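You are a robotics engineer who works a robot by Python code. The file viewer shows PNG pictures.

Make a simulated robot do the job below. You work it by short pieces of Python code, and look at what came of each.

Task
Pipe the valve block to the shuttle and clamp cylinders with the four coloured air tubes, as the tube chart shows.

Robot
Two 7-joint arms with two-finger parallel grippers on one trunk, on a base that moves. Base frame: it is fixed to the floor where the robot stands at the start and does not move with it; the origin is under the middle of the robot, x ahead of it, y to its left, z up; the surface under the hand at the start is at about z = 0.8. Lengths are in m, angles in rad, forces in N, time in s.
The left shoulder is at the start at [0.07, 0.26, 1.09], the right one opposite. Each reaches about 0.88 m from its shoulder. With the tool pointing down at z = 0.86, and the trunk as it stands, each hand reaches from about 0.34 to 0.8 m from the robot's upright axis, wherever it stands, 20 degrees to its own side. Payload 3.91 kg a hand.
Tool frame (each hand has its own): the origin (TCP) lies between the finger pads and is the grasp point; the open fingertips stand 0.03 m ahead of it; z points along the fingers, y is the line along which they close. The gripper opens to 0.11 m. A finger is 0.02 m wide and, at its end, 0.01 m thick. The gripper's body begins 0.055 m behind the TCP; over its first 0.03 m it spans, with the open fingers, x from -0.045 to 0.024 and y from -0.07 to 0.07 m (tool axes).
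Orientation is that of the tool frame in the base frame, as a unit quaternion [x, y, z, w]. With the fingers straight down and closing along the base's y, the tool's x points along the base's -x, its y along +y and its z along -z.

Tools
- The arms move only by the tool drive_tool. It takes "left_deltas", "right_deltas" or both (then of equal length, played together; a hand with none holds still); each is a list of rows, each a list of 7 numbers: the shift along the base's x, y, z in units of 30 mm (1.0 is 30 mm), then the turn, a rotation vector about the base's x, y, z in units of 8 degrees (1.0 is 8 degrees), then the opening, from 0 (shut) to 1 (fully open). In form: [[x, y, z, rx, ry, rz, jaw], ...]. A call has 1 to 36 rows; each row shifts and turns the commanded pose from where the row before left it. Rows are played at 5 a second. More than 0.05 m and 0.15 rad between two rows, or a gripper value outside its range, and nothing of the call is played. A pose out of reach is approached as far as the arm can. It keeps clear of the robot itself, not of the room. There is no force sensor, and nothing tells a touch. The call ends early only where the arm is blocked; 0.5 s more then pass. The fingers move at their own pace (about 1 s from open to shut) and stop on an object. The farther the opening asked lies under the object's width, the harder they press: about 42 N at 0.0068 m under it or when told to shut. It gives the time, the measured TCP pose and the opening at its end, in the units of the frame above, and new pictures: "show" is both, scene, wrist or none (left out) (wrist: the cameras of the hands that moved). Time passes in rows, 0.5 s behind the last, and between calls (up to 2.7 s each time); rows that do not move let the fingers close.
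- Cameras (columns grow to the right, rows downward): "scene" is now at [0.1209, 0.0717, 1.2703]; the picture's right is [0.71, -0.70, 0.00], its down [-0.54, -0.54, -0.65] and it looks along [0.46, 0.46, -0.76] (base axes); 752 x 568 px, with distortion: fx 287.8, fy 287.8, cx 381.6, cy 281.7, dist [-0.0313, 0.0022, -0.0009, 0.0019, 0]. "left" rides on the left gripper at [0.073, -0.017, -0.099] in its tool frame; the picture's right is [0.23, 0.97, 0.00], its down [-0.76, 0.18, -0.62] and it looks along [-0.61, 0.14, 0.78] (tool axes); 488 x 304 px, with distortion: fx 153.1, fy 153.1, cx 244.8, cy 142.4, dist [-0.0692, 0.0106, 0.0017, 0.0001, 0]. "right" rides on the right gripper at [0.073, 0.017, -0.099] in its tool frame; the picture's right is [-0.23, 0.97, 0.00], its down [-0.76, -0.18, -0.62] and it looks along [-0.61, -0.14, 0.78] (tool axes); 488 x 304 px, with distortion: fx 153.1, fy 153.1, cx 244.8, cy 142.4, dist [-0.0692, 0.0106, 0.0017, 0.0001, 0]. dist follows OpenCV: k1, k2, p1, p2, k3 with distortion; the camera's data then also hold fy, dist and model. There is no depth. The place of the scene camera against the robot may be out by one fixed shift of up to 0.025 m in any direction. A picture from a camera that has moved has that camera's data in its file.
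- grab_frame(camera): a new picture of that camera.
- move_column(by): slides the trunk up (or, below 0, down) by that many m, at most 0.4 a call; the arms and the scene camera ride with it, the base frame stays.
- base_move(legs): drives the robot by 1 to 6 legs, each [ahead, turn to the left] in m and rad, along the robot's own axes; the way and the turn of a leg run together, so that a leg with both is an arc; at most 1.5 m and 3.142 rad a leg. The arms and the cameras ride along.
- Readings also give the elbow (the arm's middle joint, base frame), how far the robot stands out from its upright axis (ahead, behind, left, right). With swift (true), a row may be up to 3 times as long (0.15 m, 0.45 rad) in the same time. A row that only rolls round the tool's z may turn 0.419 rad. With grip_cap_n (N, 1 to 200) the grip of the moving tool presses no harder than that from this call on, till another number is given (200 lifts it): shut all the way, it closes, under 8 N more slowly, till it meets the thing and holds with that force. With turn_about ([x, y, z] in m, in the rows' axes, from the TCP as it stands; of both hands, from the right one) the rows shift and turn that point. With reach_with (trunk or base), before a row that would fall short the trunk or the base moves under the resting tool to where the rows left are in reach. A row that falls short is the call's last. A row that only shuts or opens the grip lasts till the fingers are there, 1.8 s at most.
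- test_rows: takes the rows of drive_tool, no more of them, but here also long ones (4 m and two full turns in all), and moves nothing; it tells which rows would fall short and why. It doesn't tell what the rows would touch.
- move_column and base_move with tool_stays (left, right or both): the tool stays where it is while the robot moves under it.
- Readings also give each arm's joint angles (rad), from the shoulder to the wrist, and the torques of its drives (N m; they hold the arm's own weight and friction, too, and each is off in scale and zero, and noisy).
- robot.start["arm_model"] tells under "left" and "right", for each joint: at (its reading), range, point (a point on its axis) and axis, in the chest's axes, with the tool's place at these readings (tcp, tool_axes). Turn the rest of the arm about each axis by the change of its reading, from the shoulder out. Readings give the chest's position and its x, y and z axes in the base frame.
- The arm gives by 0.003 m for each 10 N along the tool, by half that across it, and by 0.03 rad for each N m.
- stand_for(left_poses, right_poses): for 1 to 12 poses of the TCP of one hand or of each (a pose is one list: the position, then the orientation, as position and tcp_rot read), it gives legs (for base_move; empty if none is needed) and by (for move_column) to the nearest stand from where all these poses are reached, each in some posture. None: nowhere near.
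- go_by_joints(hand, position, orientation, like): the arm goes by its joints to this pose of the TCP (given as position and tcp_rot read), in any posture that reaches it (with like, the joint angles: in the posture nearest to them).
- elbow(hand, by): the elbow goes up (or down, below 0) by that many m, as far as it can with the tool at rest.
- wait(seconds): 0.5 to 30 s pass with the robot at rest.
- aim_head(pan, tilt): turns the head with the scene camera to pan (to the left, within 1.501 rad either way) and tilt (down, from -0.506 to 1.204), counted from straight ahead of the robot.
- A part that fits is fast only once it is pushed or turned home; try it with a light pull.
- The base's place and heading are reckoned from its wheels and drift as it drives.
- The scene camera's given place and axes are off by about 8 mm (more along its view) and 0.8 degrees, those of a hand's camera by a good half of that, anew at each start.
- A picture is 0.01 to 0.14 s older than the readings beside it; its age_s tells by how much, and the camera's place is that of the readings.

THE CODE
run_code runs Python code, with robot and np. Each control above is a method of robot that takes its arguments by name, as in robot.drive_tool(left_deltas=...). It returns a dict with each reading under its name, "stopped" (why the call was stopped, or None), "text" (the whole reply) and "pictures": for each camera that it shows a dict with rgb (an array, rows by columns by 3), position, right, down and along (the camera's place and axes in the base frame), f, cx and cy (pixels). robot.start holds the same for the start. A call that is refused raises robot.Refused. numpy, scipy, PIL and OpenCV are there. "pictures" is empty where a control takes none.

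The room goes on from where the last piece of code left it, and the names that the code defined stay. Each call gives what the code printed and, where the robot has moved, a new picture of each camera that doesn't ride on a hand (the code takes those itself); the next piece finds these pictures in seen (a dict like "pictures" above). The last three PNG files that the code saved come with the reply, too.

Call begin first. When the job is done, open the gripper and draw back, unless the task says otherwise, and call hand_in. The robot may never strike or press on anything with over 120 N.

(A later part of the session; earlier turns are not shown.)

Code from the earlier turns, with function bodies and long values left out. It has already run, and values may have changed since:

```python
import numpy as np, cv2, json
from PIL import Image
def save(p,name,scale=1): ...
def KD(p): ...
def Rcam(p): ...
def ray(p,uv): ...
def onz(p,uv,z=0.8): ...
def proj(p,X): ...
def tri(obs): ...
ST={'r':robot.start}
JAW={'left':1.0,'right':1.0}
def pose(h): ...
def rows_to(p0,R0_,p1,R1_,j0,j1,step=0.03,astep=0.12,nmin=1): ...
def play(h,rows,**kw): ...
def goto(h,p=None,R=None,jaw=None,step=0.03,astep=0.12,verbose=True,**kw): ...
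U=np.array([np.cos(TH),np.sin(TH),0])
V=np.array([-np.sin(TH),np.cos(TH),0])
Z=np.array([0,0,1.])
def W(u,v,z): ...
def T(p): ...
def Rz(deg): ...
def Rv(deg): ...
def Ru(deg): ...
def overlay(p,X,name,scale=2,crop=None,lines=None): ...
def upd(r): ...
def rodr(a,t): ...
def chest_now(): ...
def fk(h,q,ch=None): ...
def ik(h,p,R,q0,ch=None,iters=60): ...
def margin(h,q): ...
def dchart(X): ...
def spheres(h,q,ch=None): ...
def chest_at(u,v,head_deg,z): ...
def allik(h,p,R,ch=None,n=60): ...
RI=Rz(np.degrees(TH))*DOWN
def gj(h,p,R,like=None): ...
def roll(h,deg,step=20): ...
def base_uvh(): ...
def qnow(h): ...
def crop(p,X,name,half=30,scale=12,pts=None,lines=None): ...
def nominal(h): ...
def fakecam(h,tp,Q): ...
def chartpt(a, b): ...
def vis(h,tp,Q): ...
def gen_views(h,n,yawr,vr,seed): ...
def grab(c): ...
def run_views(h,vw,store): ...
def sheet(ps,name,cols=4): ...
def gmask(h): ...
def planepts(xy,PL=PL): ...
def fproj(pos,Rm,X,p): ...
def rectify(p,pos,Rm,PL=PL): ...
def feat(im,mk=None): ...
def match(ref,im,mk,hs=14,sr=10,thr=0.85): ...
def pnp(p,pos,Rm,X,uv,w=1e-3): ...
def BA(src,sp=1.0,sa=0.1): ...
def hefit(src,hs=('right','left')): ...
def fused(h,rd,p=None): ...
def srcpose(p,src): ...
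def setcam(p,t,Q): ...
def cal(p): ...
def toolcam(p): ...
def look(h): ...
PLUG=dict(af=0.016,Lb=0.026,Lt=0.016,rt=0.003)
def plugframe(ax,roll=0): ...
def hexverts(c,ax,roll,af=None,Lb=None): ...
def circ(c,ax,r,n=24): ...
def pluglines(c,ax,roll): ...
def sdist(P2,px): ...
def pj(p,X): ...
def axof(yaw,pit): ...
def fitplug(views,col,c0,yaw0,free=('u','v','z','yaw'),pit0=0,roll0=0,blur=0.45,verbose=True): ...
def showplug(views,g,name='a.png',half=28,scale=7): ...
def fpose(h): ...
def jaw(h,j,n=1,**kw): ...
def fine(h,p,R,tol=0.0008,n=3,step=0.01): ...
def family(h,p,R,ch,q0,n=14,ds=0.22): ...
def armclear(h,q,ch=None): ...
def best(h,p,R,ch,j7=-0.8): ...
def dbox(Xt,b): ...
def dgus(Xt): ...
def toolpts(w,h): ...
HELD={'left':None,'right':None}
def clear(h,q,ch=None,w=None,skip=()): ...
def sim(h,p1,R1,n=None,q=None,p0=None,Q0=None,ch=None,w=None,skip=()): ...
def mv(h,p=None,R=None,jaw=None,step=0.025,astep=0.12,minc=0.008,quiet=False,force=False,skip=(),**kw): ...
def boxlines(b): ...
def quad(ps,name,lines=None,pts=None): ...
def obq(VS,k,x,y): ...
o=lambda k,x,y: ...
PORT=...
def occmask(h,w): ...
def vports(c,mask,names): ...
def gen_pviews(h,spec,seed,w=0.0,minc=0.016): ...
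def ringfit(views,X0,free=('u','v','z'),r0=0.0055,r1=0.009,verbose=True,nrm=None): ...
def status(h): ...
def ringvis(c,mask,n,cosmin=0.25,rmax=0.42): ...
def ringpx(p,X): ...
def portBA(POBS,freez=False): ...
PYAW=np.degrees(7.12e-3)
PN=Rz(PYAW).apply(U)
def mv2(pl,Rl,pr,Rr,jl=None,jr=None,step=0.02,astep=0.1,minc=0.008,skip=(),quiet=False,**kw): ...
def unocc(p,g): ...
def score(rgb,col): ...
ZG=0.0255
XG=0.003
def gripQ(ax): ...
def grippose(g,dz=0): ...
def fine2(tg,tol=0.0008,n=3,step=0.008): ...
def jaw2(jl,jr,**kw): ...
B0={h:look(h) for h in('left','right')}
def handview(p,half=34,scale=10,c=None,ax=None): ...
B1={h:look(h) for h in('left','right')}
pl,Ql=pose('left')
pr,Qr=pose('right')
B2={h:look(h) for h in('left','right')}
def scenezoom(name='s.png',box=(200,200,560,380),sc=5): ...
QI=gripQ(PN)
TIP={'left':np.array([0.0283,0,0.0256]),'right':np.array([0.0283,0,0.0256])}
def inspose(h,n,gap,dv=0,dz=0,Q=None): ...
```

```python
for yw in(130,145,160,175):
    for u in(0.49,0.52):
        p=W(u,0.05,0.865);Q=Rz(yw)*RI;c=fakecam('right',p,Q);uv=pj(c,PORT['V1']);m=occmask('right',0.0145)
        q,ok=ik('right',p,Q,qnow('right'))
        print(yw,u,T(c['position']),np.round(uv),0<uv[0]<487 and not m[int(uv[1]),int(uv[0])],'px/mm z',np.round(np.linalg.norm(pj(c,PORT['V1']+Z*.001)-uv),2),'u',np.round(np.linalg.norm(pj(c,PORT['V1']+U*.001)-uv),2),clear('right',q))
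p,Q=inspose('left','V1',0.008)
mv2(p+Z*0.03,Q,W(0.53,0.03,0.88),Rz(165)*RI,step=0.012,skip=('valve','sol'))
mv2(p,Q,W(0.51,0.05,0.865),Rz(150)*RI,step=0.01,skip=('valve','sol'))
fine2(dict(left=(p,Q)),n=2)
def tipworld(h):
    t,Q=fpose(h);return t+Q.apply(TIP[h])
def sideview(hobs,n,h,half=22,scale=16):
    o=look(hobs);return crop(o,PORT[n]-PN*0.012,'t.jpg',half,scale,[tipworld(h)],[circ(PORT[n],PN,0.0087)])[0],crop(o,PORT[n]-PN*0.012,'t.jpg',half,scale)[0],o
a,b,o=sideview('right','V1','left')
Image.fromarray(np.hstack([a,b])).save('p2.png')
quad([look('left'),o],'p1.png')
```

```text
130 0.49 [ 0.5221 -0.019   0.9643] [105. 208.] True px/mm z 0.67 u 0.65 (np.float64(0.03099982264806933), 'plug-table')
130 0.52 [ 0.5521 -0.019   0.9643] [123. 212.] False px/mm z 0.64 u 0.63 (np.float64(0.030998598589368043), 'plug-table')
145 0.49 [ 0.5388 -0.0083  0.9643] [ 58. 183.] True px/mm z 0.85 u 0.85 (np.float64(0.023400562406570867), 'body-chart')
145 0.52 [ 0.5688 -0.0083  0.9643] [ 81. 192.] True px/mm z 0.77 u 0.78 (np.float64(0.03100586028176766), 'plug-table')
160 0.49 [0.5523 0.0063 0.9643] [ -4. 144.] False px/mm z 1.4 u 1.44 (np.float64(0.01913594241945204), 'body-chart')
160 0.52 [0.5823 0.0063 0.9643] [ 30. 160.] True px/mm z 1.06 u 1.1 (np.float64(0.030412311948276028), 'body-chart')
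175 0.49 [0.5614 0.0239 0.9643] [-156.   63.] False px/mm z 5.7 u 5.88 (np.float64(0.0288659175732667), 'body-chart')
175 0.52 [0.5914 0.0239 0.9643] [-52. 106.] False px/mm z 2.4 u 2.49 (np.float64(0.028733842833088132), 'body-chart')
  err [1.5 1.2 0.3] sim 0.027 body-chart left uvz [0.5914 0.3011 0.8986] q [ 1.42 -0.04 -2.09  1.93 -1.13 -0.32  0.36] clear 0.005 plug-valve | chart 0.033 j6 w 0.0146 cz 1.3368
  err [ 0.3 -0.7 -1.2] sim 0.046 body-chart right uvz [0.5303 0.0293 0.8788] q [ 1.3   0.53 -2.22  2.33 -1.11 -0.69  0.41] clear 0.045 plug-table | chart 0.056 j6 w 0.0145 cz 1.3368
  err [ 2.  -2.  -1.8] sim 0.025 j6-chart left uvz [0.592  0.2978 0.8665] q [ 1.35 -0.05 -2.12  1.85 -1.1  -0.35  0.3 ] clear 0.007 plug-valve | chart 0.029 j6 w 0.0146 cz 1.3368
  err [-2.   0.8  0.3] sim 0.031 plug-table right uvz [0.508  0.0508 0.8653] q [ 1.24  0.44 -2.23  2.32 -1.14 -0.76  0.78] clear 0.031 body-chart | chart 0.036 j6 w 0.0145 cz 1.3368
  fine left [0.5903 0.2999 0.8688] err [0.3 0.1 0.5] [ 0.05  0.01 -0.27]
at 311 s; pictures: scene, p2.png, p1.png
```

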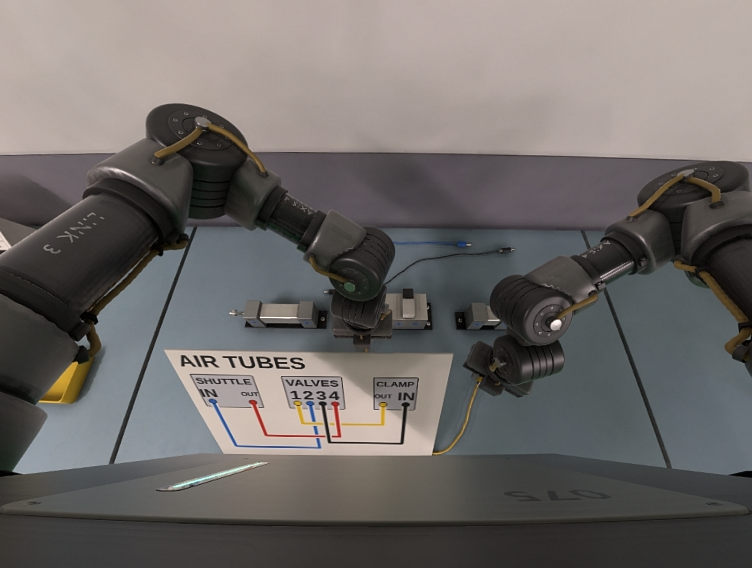

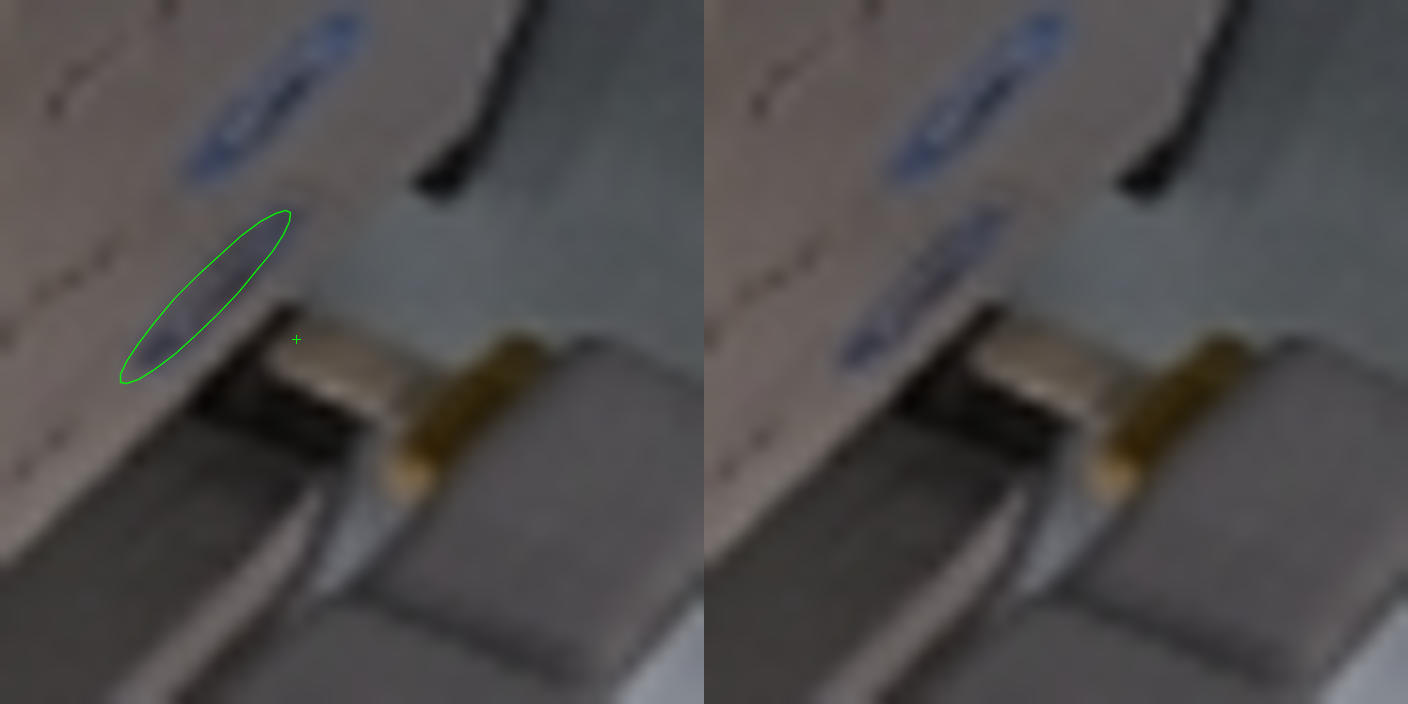

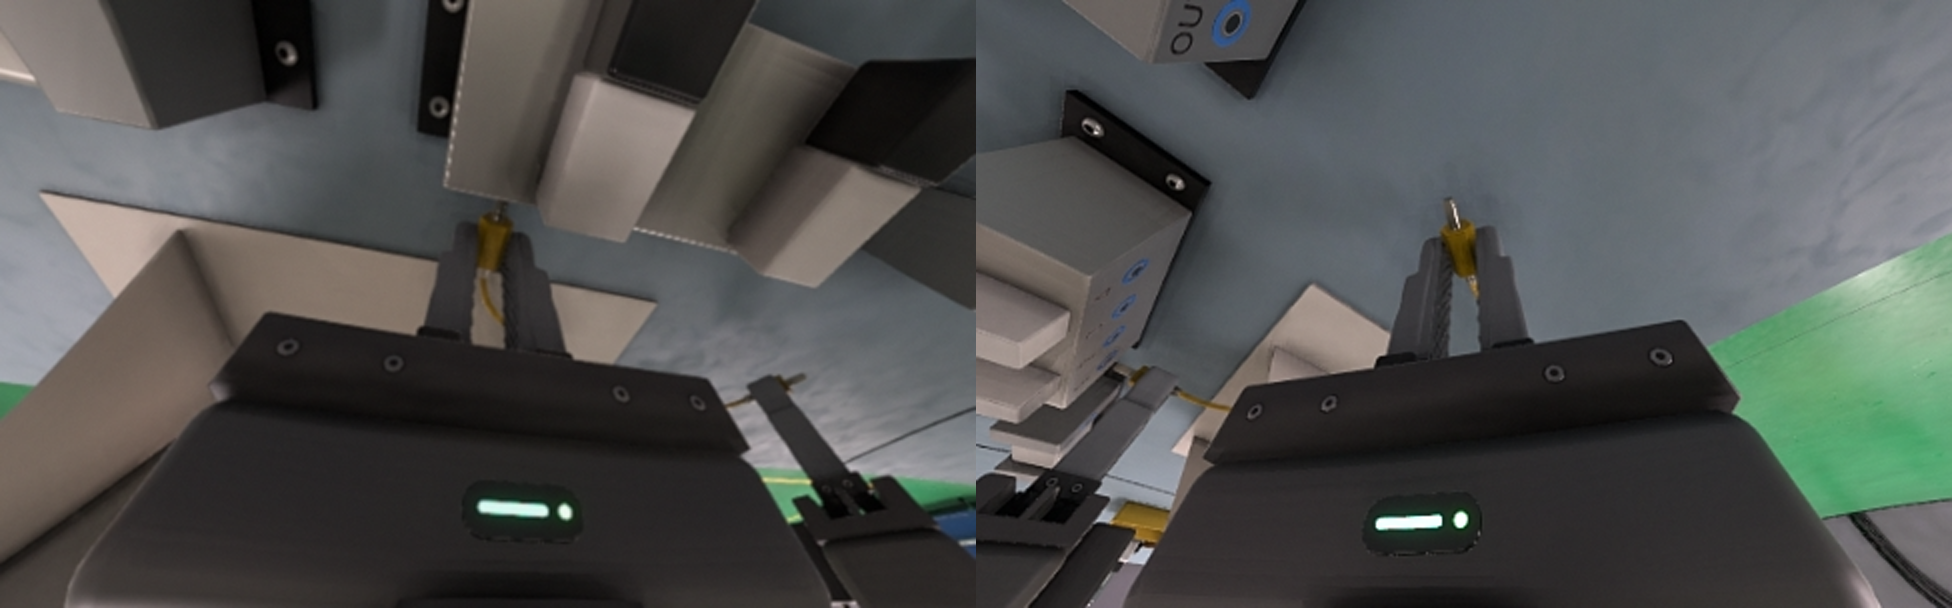

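```python
def step(h,d,n=None,jawv=None):
    d=np.asarray(d,float);n=n or max(1,int(np.ceil(np.linalg.norm(d)/0.002)))
    r=play(h,[list(d/n/0.03)+[0,0,0,JAW[h]]]*n)
    if r.get('stopped') or r.get('short'): raise Exception('stopped')
def rel(h,n):
    t,Q=fpose(h);d=t+Q.apply(TIP[h])-PORT[n];return np.array([d@PN,d@V,d[2]])*1000,T((Q*QI.inv()).as_rotvec(degrees=True))
def report(h,n,cmd):
    d,a=rel(h,n);print('cmd %.1f'%cmd,'tip',np.round(d,1),'rot',np.round(a,2),'w',ST['r'][h+'_width'],'tq',ST['r'][h+'_joint torques'])
ims=[];cmd=rel('left','V1')[0][0];report('left','V1',cmd)
for d in(5,3,3,3):
    step('left',PN*d/1000);cmd+=d;report('left','V1',cmd)
    ims.append(sideview('right','V1','left',20,11)[1])
Image.fromarray(np.hstack(ims)).save('p2.png')
```

```text
cmd -7.7 tip [-7.7 -0.1  0.5] rot [ 0.05  0.01 -0.27] w 0.0146 tq [16.88, -0.86, 8.69, 2.52, -0.07, 0.07, -0.03]
cmd -2.7 tip [-3.9  0.2 -0.2] rot [ 0.11  0.06 -0.34] w 0.0146 tq [17.29, -0.92, 8.74, 2.63, -0.06, 0.07, -0.03]
cmd 0.3 tip [-1.5 -0.5 -0.2] rot [ 0.03  0.04 -0.3 ] w 0.0146 tq [17.27, -0.95, 8.79, 2.48, -0.06, 0.07, -0.01]
cmd 3.3 tip [ 0.1 -0.3  0.4] rot [ 0.07  0.56 -0.29] w 0.0146 tq [20.18, 0.26, 9.66, 0.47, -0.55, -0.61, -0.02]
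cmd 6.3 tip [ 3.3  0.  -1. ] rot [-0.03  0.69 -0.22] w 0.0146 tq [19.81, 0.29, 8.53, -0.11, -0.97, -0.76, 0.02]
at 314 s; pictures: scene, p2.png
```

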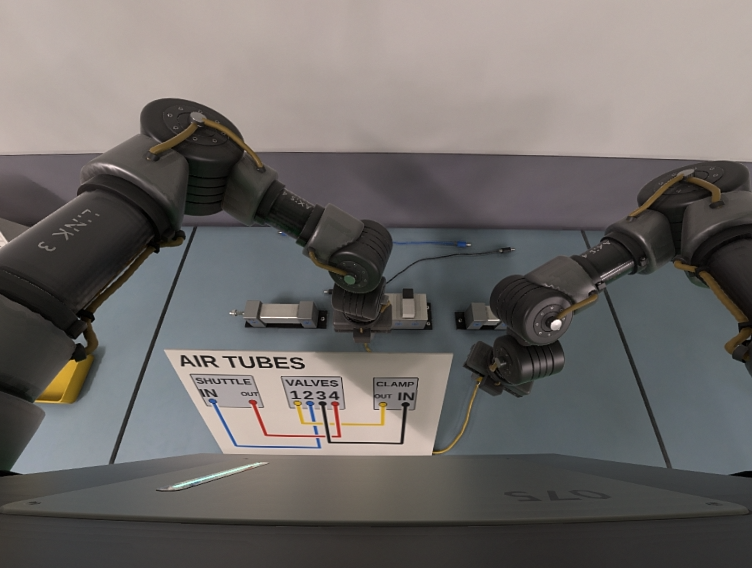

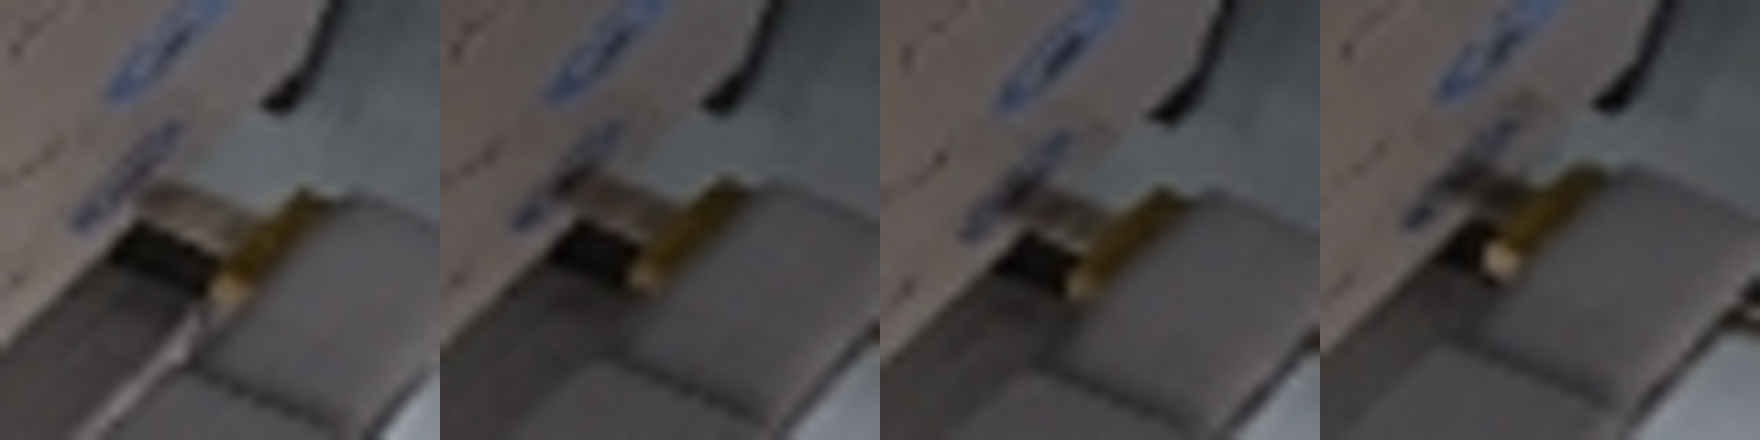

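```python
TQ0={'left':np.array([17.27,-0.95,8.79,2.48,-0.06,0.07,-0.01])}
def force(h):
    pts,axs,tc,Rt=fk(h,qnow(h));tip=tc+Rt@TIP[h];J=np.cross(axs,tip-pts)
    dt=np.array(ST['r'][h+'_joint torques'])-TQ0[h];w=np.array([.15,.15,.2,.3,1,1,0.3])
    F=np.linalg.lstsq(J*w[:,None],dt*w,rcond=None)[0]
    a=J[4:6]@PN
    return T(F),(dt[4:6]@a)/(a@a)
def report(h,n,cmd):
    d,a=rel(h,n);F,fa=force(h);print('cmd %.1f'%cmd,'tip',np.round(d,1),'rot',np.round(a,2),'w',ST['r'][h+'_width'],'F',np.round(F,1),'Fax %.1f'%fa);return d,fa
report('left','V1',cmd)
ims=[]
for d in(3,3,3,3):
    step('left',PN*d/1000);cmd+=d;dd,fa=report('left','V1',cmd)
    ims.append(sideview('right','V1','left',20,11)[1])
    if abs(fa)>20:break
Image.fromarray(np.hstack(ims)).save('p2.png')
Image.fromarray(handview(look('left'))).save('p1.png')
```

```text
cmd 6.3 tip [ 3.3  0.  -1. ] rot [-0.03  0.69 -0.22] w 0.0146 F [ 5.1  2.  -0.4] Fax 4.9
cmd 9.3 tip [ 5.4 -0.1 -1.2] rot [-0.03  0.61 -0.35] w 0.0146 F [4.2 2.2 0.5] Fax 4.0
cmd 12.3 tip [ 6.9  0.1 -0.6] rot [-0.02  0.8  -0.38] w 0.0146 F [8.  2.6 0.2] Fax 7.1
cmd 15.3 tip [ 7.7 -0.2 -0.8] rot [-0.01  1.12 -0.39] w 0.0146 F [11.5  2.8 -1.9] Fax 9.9
cmd 18.3 tip [11.6  1.1 -0.5] rot [-0.02  1.1  -0.44] w 0.0146 F [11.3  3.2 -0.9] Fax 10.1
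at 317 s; pictures: scene, p2.png, p1.png
```

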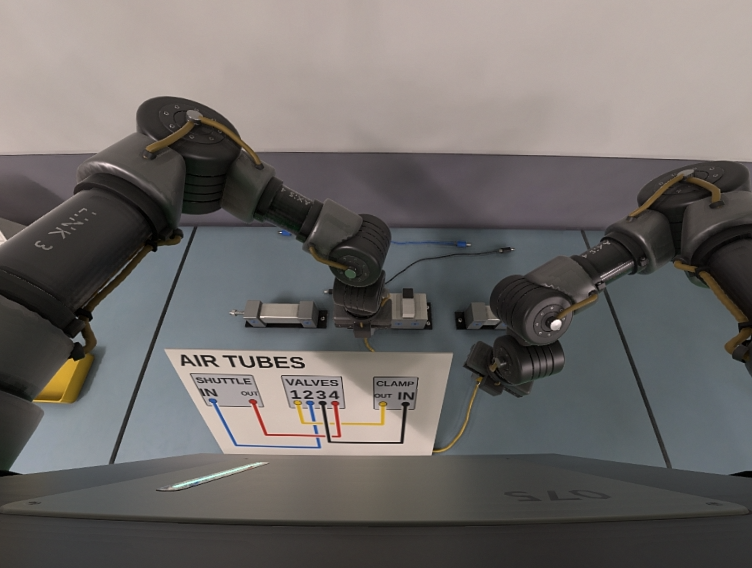

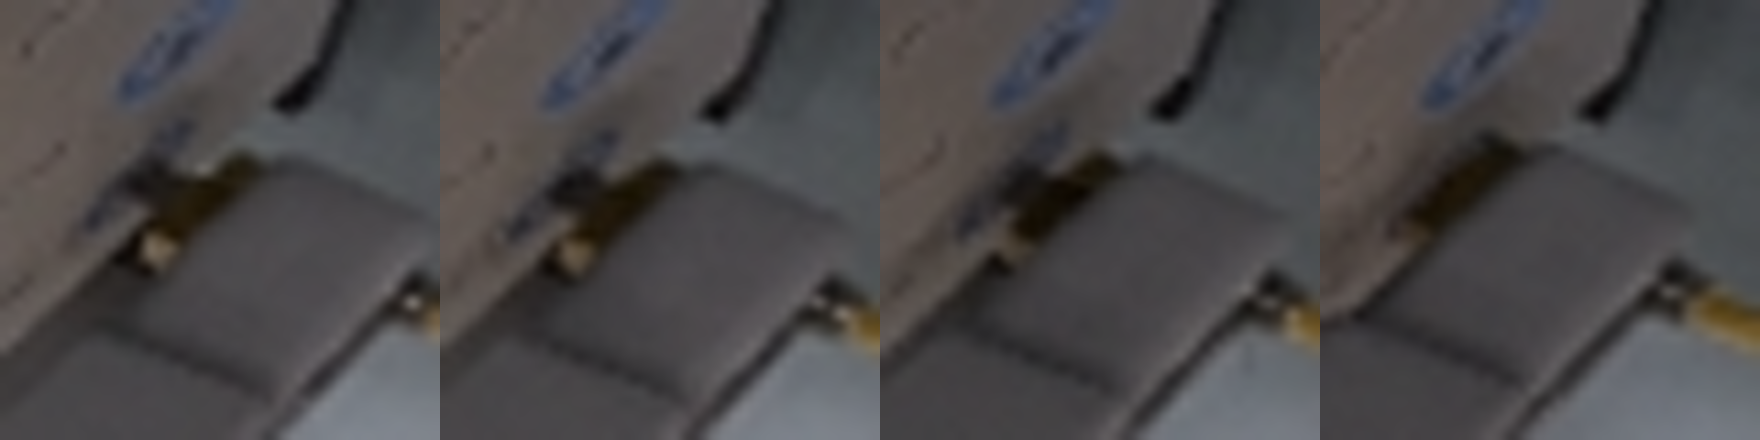

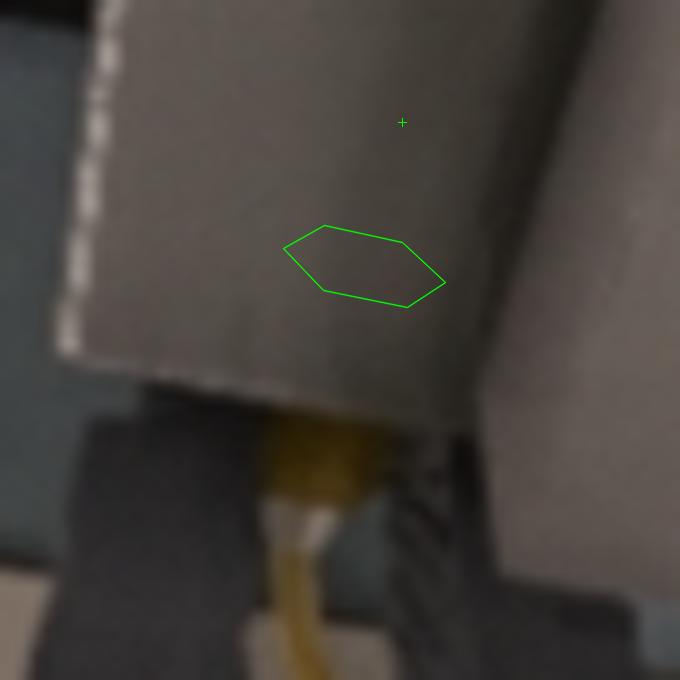

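```python
ims=[]
for d in(2.5,2.5,2.5,2.5,2.5):
    step('left',PN*d/1000);cmd+=d;dd,fa=report('left','V1',cmd)
    ims.append(sideview('right','V1','left',20,9)[1])
    if abs(fa)>23:break
Image.fromarray(np.hstack(ims)).save('p2.png')
```

```text
cmd 20.8 tip [11.9 -0.5 -1.9] rot [-0.08  1.26 -0.45] w 0.0146 F [15.2  3.2 -2.6] Fax 13.1
cmd 23.3 tip [12.1 -0.  -2.1] rot [-0.04  1.38 -0.4 ] w 0.0146 F [18.1  2.9 -3.4] Fax 15.3
cmd 25.8 tip [12.2  0.1 -1.4] rot [ 0.03  1.7  -0.52] w 0.0146 F [23.   3.  -4.2] Fax 19.3
cmd 28.3 tip [12.5  0.1 -1.4] rot [-0.    1.96 -0.59] w 0.0146 F [26.4  3.  -5.2] Fax 22.3
cmd 30.8 tip [13.2 -0.6 -1.3] rot [ 0.11  2.24 -0.56] w 0.0146 F [30.5  0.6 -5.8] Fax 25.3
at 320 s; pictures: scene, p2.png
```

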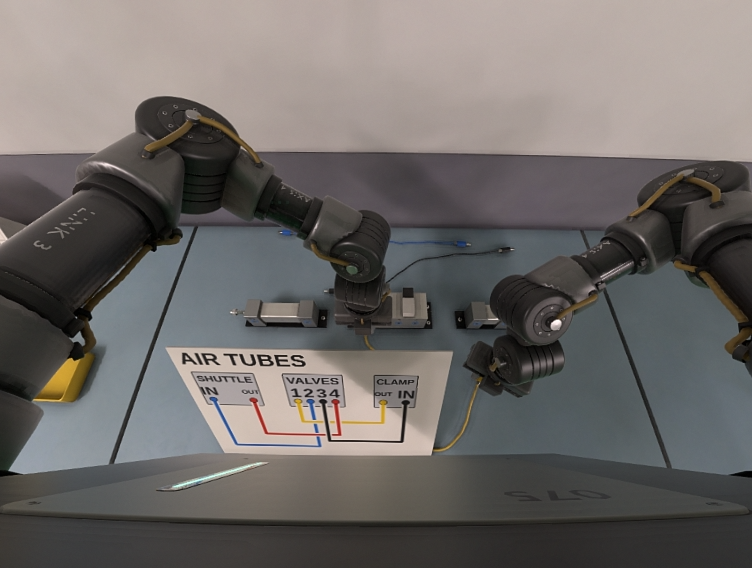

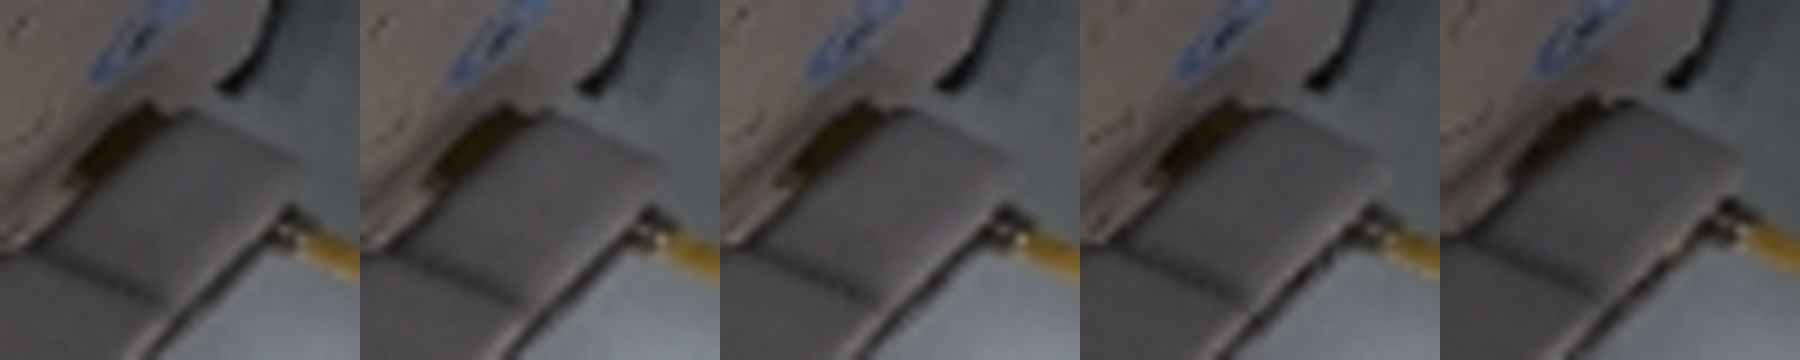

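```python
ims=[]
for d in(-10,-6,-3,-3,-2.5):
    step('left',PN*d/1000);cmd+=d;dd,fa=report('left','V1',cmd)
    ims.append(sideview('right','V1','left',20,9)[1])
    if fa<-8:break
Image.fromarray(np.hstack(ims)).save('p2.png')
```

```text
cmd 20.8 tip [13.1 -0.5 -1.5] rot [-0.06  1.28 -0.31] w 0.0146 F [13.   3.5 -0.6] Fax 12.0
cmd 14.8 tip [13.3  0.4 -1.1] rot [-0.02  0.6  -0.22] w 0.0146 F [1.5 4.  6.7] Fax 3.1
cmd 11.8 tip [14.3  1.  -1.4] rot [-0.    0.24 -0.19] w 0.0146 F [-3.6  3.7  8. ] Fax -1.0
cmd 8.8 tip [13.8  0.2 -1. ] rot [-0.05 -0.1  -0.12] w 0.0146 F [-9.6  3.6  9.7] Fax -6.0
cmd 6.3 tip [11.3 -0.8 -1.1] rot [ 0.05 -0.31 -0.25] w 0.0146 F [-10.2   3.5   9.9] Fax -6.5
at 324 s; pictures: scene, p2.png
```

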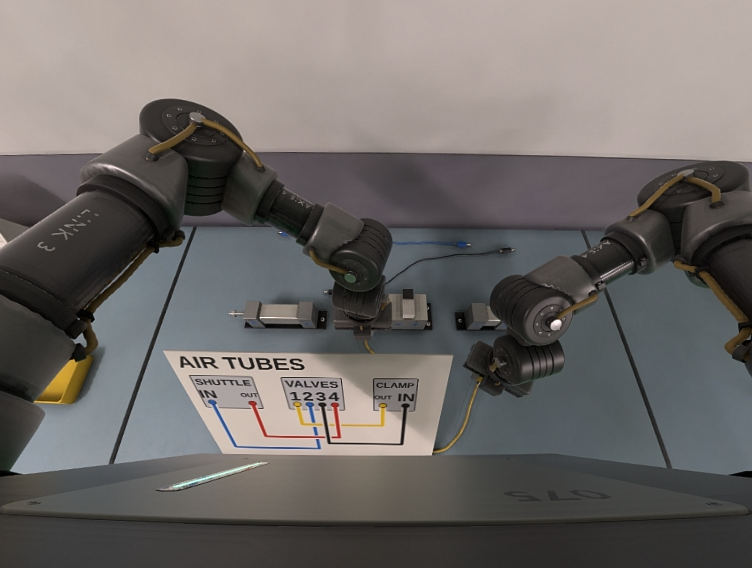

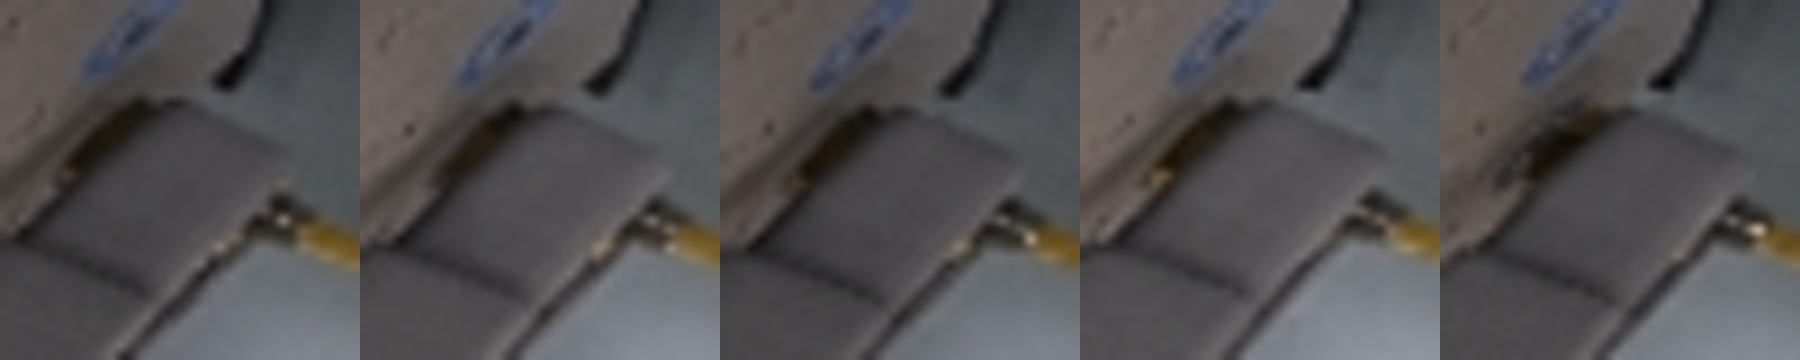

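```python
ims=[]
for d in(-1.5,-1.5,-1.5,-1.5,-1.5):
    step('left',PN*d/1000);cmd+=d;dd,fa=report('left','V1',cmd)
    ims.append(sideview('right','V1','left',20,9)[1])
    if fa<-12:break
Image.fromarray(np.hstack(ims)).save('p2.png')
```

```text
cmd 4.8 tip [10.3 -0.8 -1.5] rot [ 0.02 -0.29 -0.23] w 0.0146 F [-10.4   3.5  10.1] Fax -6.7
cmd 3.3 tip [ 4.   0.1 -1.2] rot [-0.    0.19 -0.26] w 0.0146 F [-3.7  3.8  8.8] Fax -1.0
cmd 1.8 tip [ 0.9 -0.6 -0.8] rot [ 0.13  0.08 -0.32] w 0.0146 F [-0.2  0.4  2.3] Fax 0.5
cmd 0.3 tip [-0.8  0.2 -0.8] rot [ 0.1   0.07 -0.29] w 0.0146 F [-0.   0.5  0.4] Fax 0.7
cmd -1.2 tip [-2.  -0.2 -0.5] rot [ 0.12  0.09 -0.31] w 0.0146 F [-0.6  0.5  3.4] Fax 0.4
at 327 s; pictures: scene, p2.png
```

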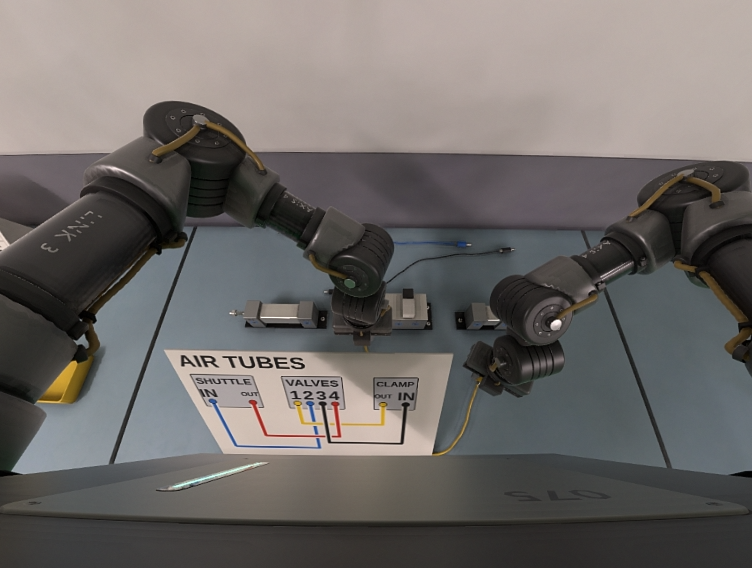

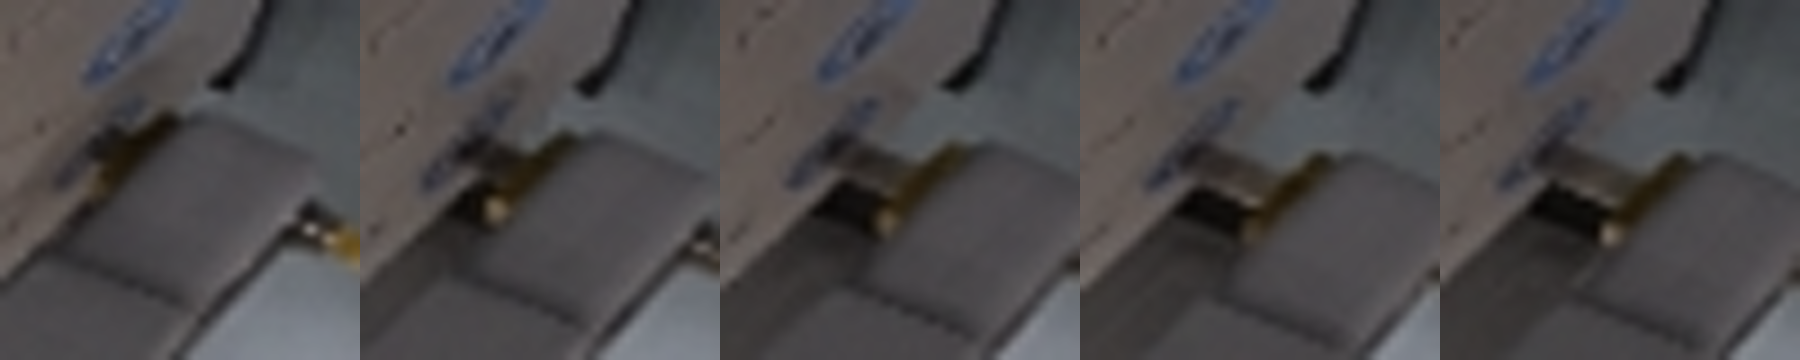

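```python
TQ0['left']=np.array(ST['r']['left_joint torques'])
step('left',Z*0.0004+PN*0.003);cmd+=3;report('left','V1',cmd)
ims=[]
for d in(4,4,3,3,3,3,3,3):
    step('left',PN*d/1000);cmd+=d;dd,fa=report('left','V1',cmd)
    ims.append(sideview('right','V1','left',20,6)[1])
    if fa>19:break
Image.fromarray(np.hstack(ims)).save('p2.png')
```

```text
cmd 1.8 tip [ 0.4  1.  -0. ] rot [ 0.09  0.25 -0.24] w 0.0146 F [ 1.7  1.6 -1.5] Fax 1.3
cmd 5.8 tip [ 4.  -0.1 -0.9] rot [ 0.05  0.5  -0.34] w 0.0146 F [ 4.4  2.4 -0.7] Fax 3.6
cmd 9.8 tip [ 7.9 -0.6 -1.5] rot [ 0.08  0.64 -0.35] w 0.0146 F [5.2 1.5 2.6] Fax 4.6
cmd 12.8 tip [ 8.3  0.5 -1.1] rot [ 0.13  0.94 -0.38] w 0.0146 F [8.3 1.2 2.1] Fax 7.1
cmd 15.8 tip [ 9.5  0.6 -0.2] rot [ 0.03  1.19 -0.42] w 0.0146 F [11.8  2.3 -0.3] Fax 9.9
cmd 18.8 tip [12.5 -0.2 -0. ] rot [-0.02  1.14 -0.35] w 0.0146 F [10.5  2.9  1.4] Fax 9.5
cmd 21.8 tip [12.9 -0.5 -1. ] rot [-0.03  1.31 -0.4 ] w 0.0146 F [14.6  2.4 -1.4] Fax 12.1
cmd 24.8 tip [13.3  1.3 -1.5] rot [ 0.05  1.56 -0.49] w 0.0146 F [20.6  2.2 -2.3] Fax 16.9
cmd 27.8 tip [13.7  0.5 -1. ] rot [ 0.    1.69 -0.57] w 0.0146 F [24.2  1.8 -6.9] Fax 19.5
at 332 s; pictures: scene, p2.png
```

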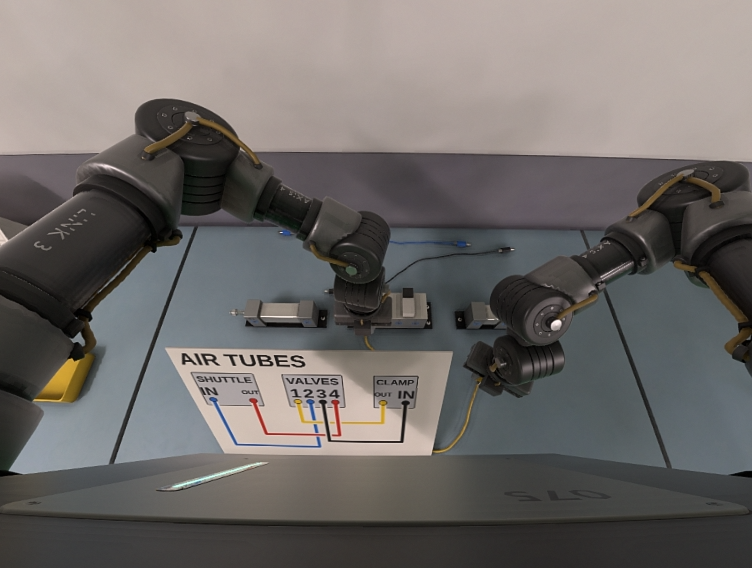

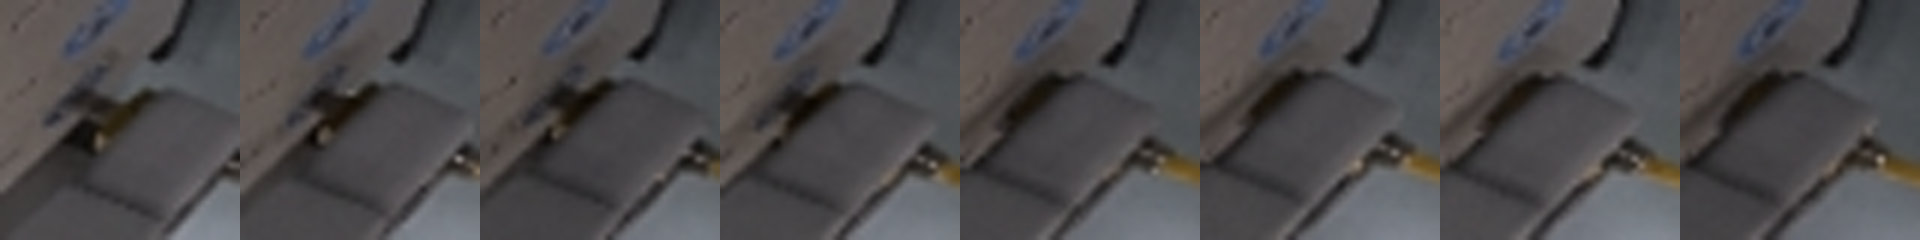

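```python
step('left',PN*-0.0115);cmd-=11.5;report('left','V1',cmd)
jaw('left',0.27);HELD['left']=None
p,Q=pose('left')
mv('left',p+W(-0.003,0,0.035),Q,step=0.008,skip=('valve','sol'))
mv('left',p+W(0.0,0.0,0.08),Q,step=0.015,skip=('valve','sol'))
a,b,o=sideview('right','V1','left')
Image.fromarray(b).save('p2.png')
scenezoom();
```

```text
cmd 16.3 tip [13.7  0.  -1.4] rot [-0.06  0.85 -0.28] w 0.0146 F [6.5 4.1 1.9] Fax 6.4
left width 0.0294
  err mm [-3.  -1.2  0.2] deg 0.11 simclear 0.045 body-sol left uvz [0.6096 0.3    0.9057] q [ 1.45 -0.03 -2.08  1.91 -1.13 -0.28  0.33] clear 0.004 finger-valve | chart 0.052 j6 w 0.0294 cz 1.3322
  err mm [0.3 0.7 0. ] deg 0.20 simclear 0.051 body-chart left uvz [0.6158 0.3019 0.9505] q [ 1.55 -0.01 -2.01  1.99 -1.18 -0.2   0.38] clear 0.022 finger-sol | chart 0.065 wrist w 0.0294 cz 1.3322
at 337 s; pictures: scene, p2.png, s.png
```

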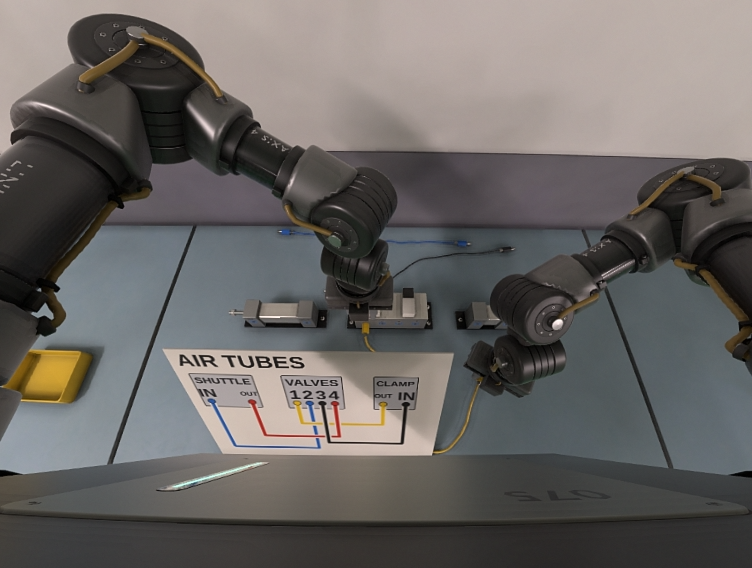

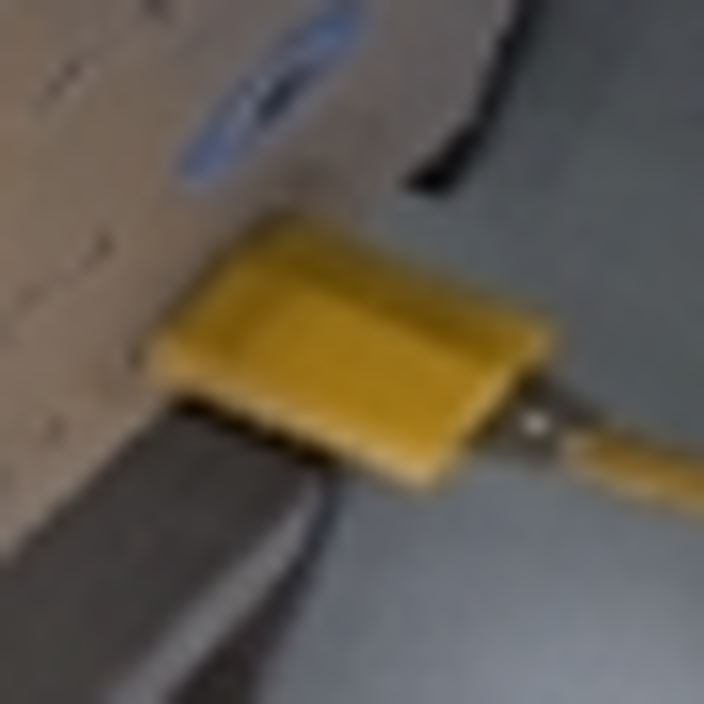

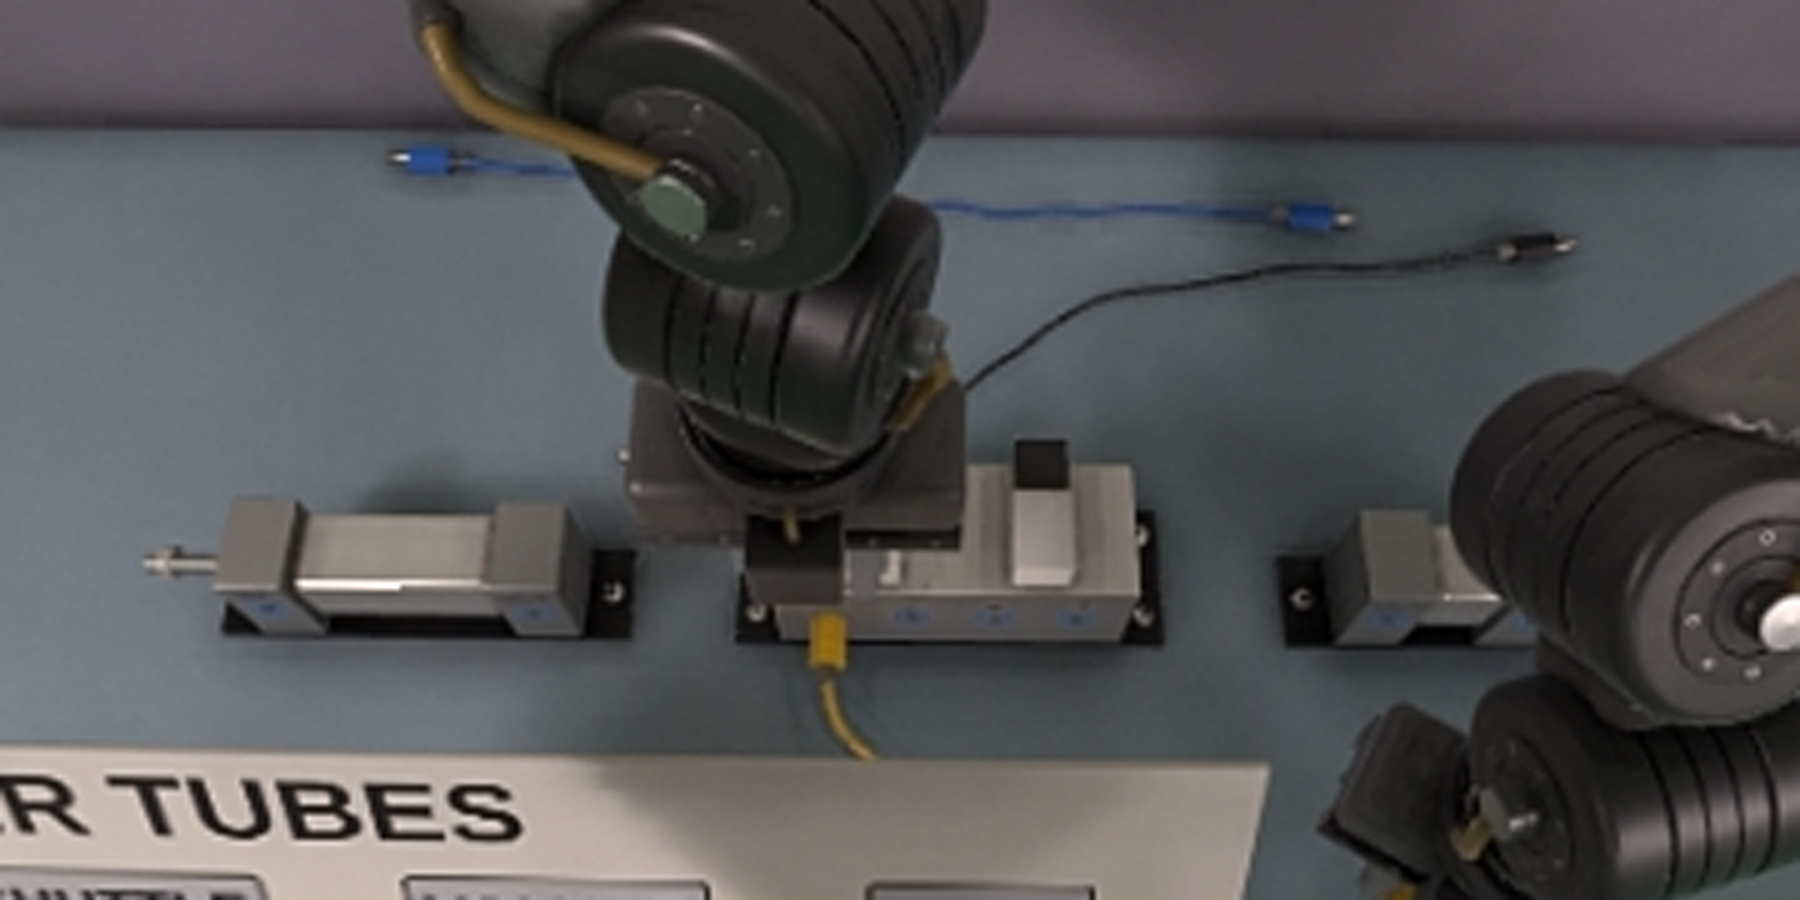

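```python
mv('left',W(0.645,0.30,0.95),Rz(-135)*RI,jaw=0)
mv('left',W(0.638,0.245,0.945),Rz(-90)*RI,jaw=0)
o=look('left');print(T(o['position']))
def seated(n): return PORT[n]-PN*PLUG['Lb']/2,PN,0.0
g=seated('V1')
Image.fromarray(np.hstack([crop(o,g[0],'t.jpg',22,16,None,pluglines(*g)[:2])[0],crop(o,g[0],'t.jpg',22,16)[0]])).save('p2.png')
par,_=fitplug([o],'yellow',g[0],PYAW,free=('u','v'));print('gap mm',(T(PORT['V1'])[0]-par['u']/1000-PLUG['Lb']/2)*1000)
mv('left',W(0.635,0.20,0.945),Rz(-62)*RI,jaw=0)
p,Q=inspose('right','CO',0.008)
mv('right',W(0.56,0.042,0.868),QI,step=0.012)
mv('right',p,Q,step=0.008,skip=('clamp',))
fine2(dict(right=(p,Q)),n=2)
a,b,o=sideview('left','CO','right')
Image.fromarray(np.hstack([a,b])).save('p3.png')
quad([o,look('right')],'p1.png')
```

```text
err mm [ 1.4  0.3 -1.3] deg 0.25 simclear 0.022 finger-sol left uvz [0.6464 0.3003 0.9487] q [ 1.5   0.02 -1.95  1.87 -1.23 -0.18  1.03] clear 0.020 finger-sol | chart 0.061 body w 0.0 cz 1.3362
  err mm [-1.5 -2.6  1.2] deg 0.24 simclear 0.017 finger-sol left uvz [0.6365 0.2424 0.9462] q [ 1.48 -0.12 -1.91  1.75 -1.27 -0.15  1.85] clear 0.018 finger-sol | chart 0.043 body w 0.0 cz 1.3321
[0.6194 0.3188 1.0495]
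{'u': 613.9, 'v': 299.0, 'z': 842.7, 'yaw': 0.4, 'pit': 0.0, 'roll': 0.0, 'af': 13.3, 'Lb': 22.5} rms 0.23
gap mm 1.1293532361808905
  err mm [ 1.4  3.  -0.6] deg 0.27 simclear 0.017 finger-sol left uvz [0.6364 0.203  0.9444] q [ 1.45 -0.22 -1.9   1.61 -1.27 -0.13  2.3 ] clear 0.017 finger-sol | chart 0.037 cam w 0.0 cz 1.3381
  err mm [-2.4  0.6 -3. ] deg 0.12 simclear 0.033 plug-table right uvz [0.5576 0.0426 0.865 ] q [ 1.31  0.52 -2.18  2.23 -1.08 -0.62  0.06] clear 0.033 plug-table | chart 0.054 j6 w 0.0145 cz 1.331
  err mm [0.5 0.4 3.1] deg 0.01 simclear 0.031 plug-plates right uvz [0.5923 0.0422 0.8714] q [ 1.35  0.55 -2.14  2.15 -1.06 -0.52 -0.04] clear 0.006 plug-clamp | chart 0.076 j6 w 0.0145 cz 1.3309
  fine right [0.5925 0.0421 0.8692] err [0.7 0.3 1. ] [ 0.09  0.01 -0.15]
at 347 s; pictures: scene, p2.png, p3.png, p1.png
```

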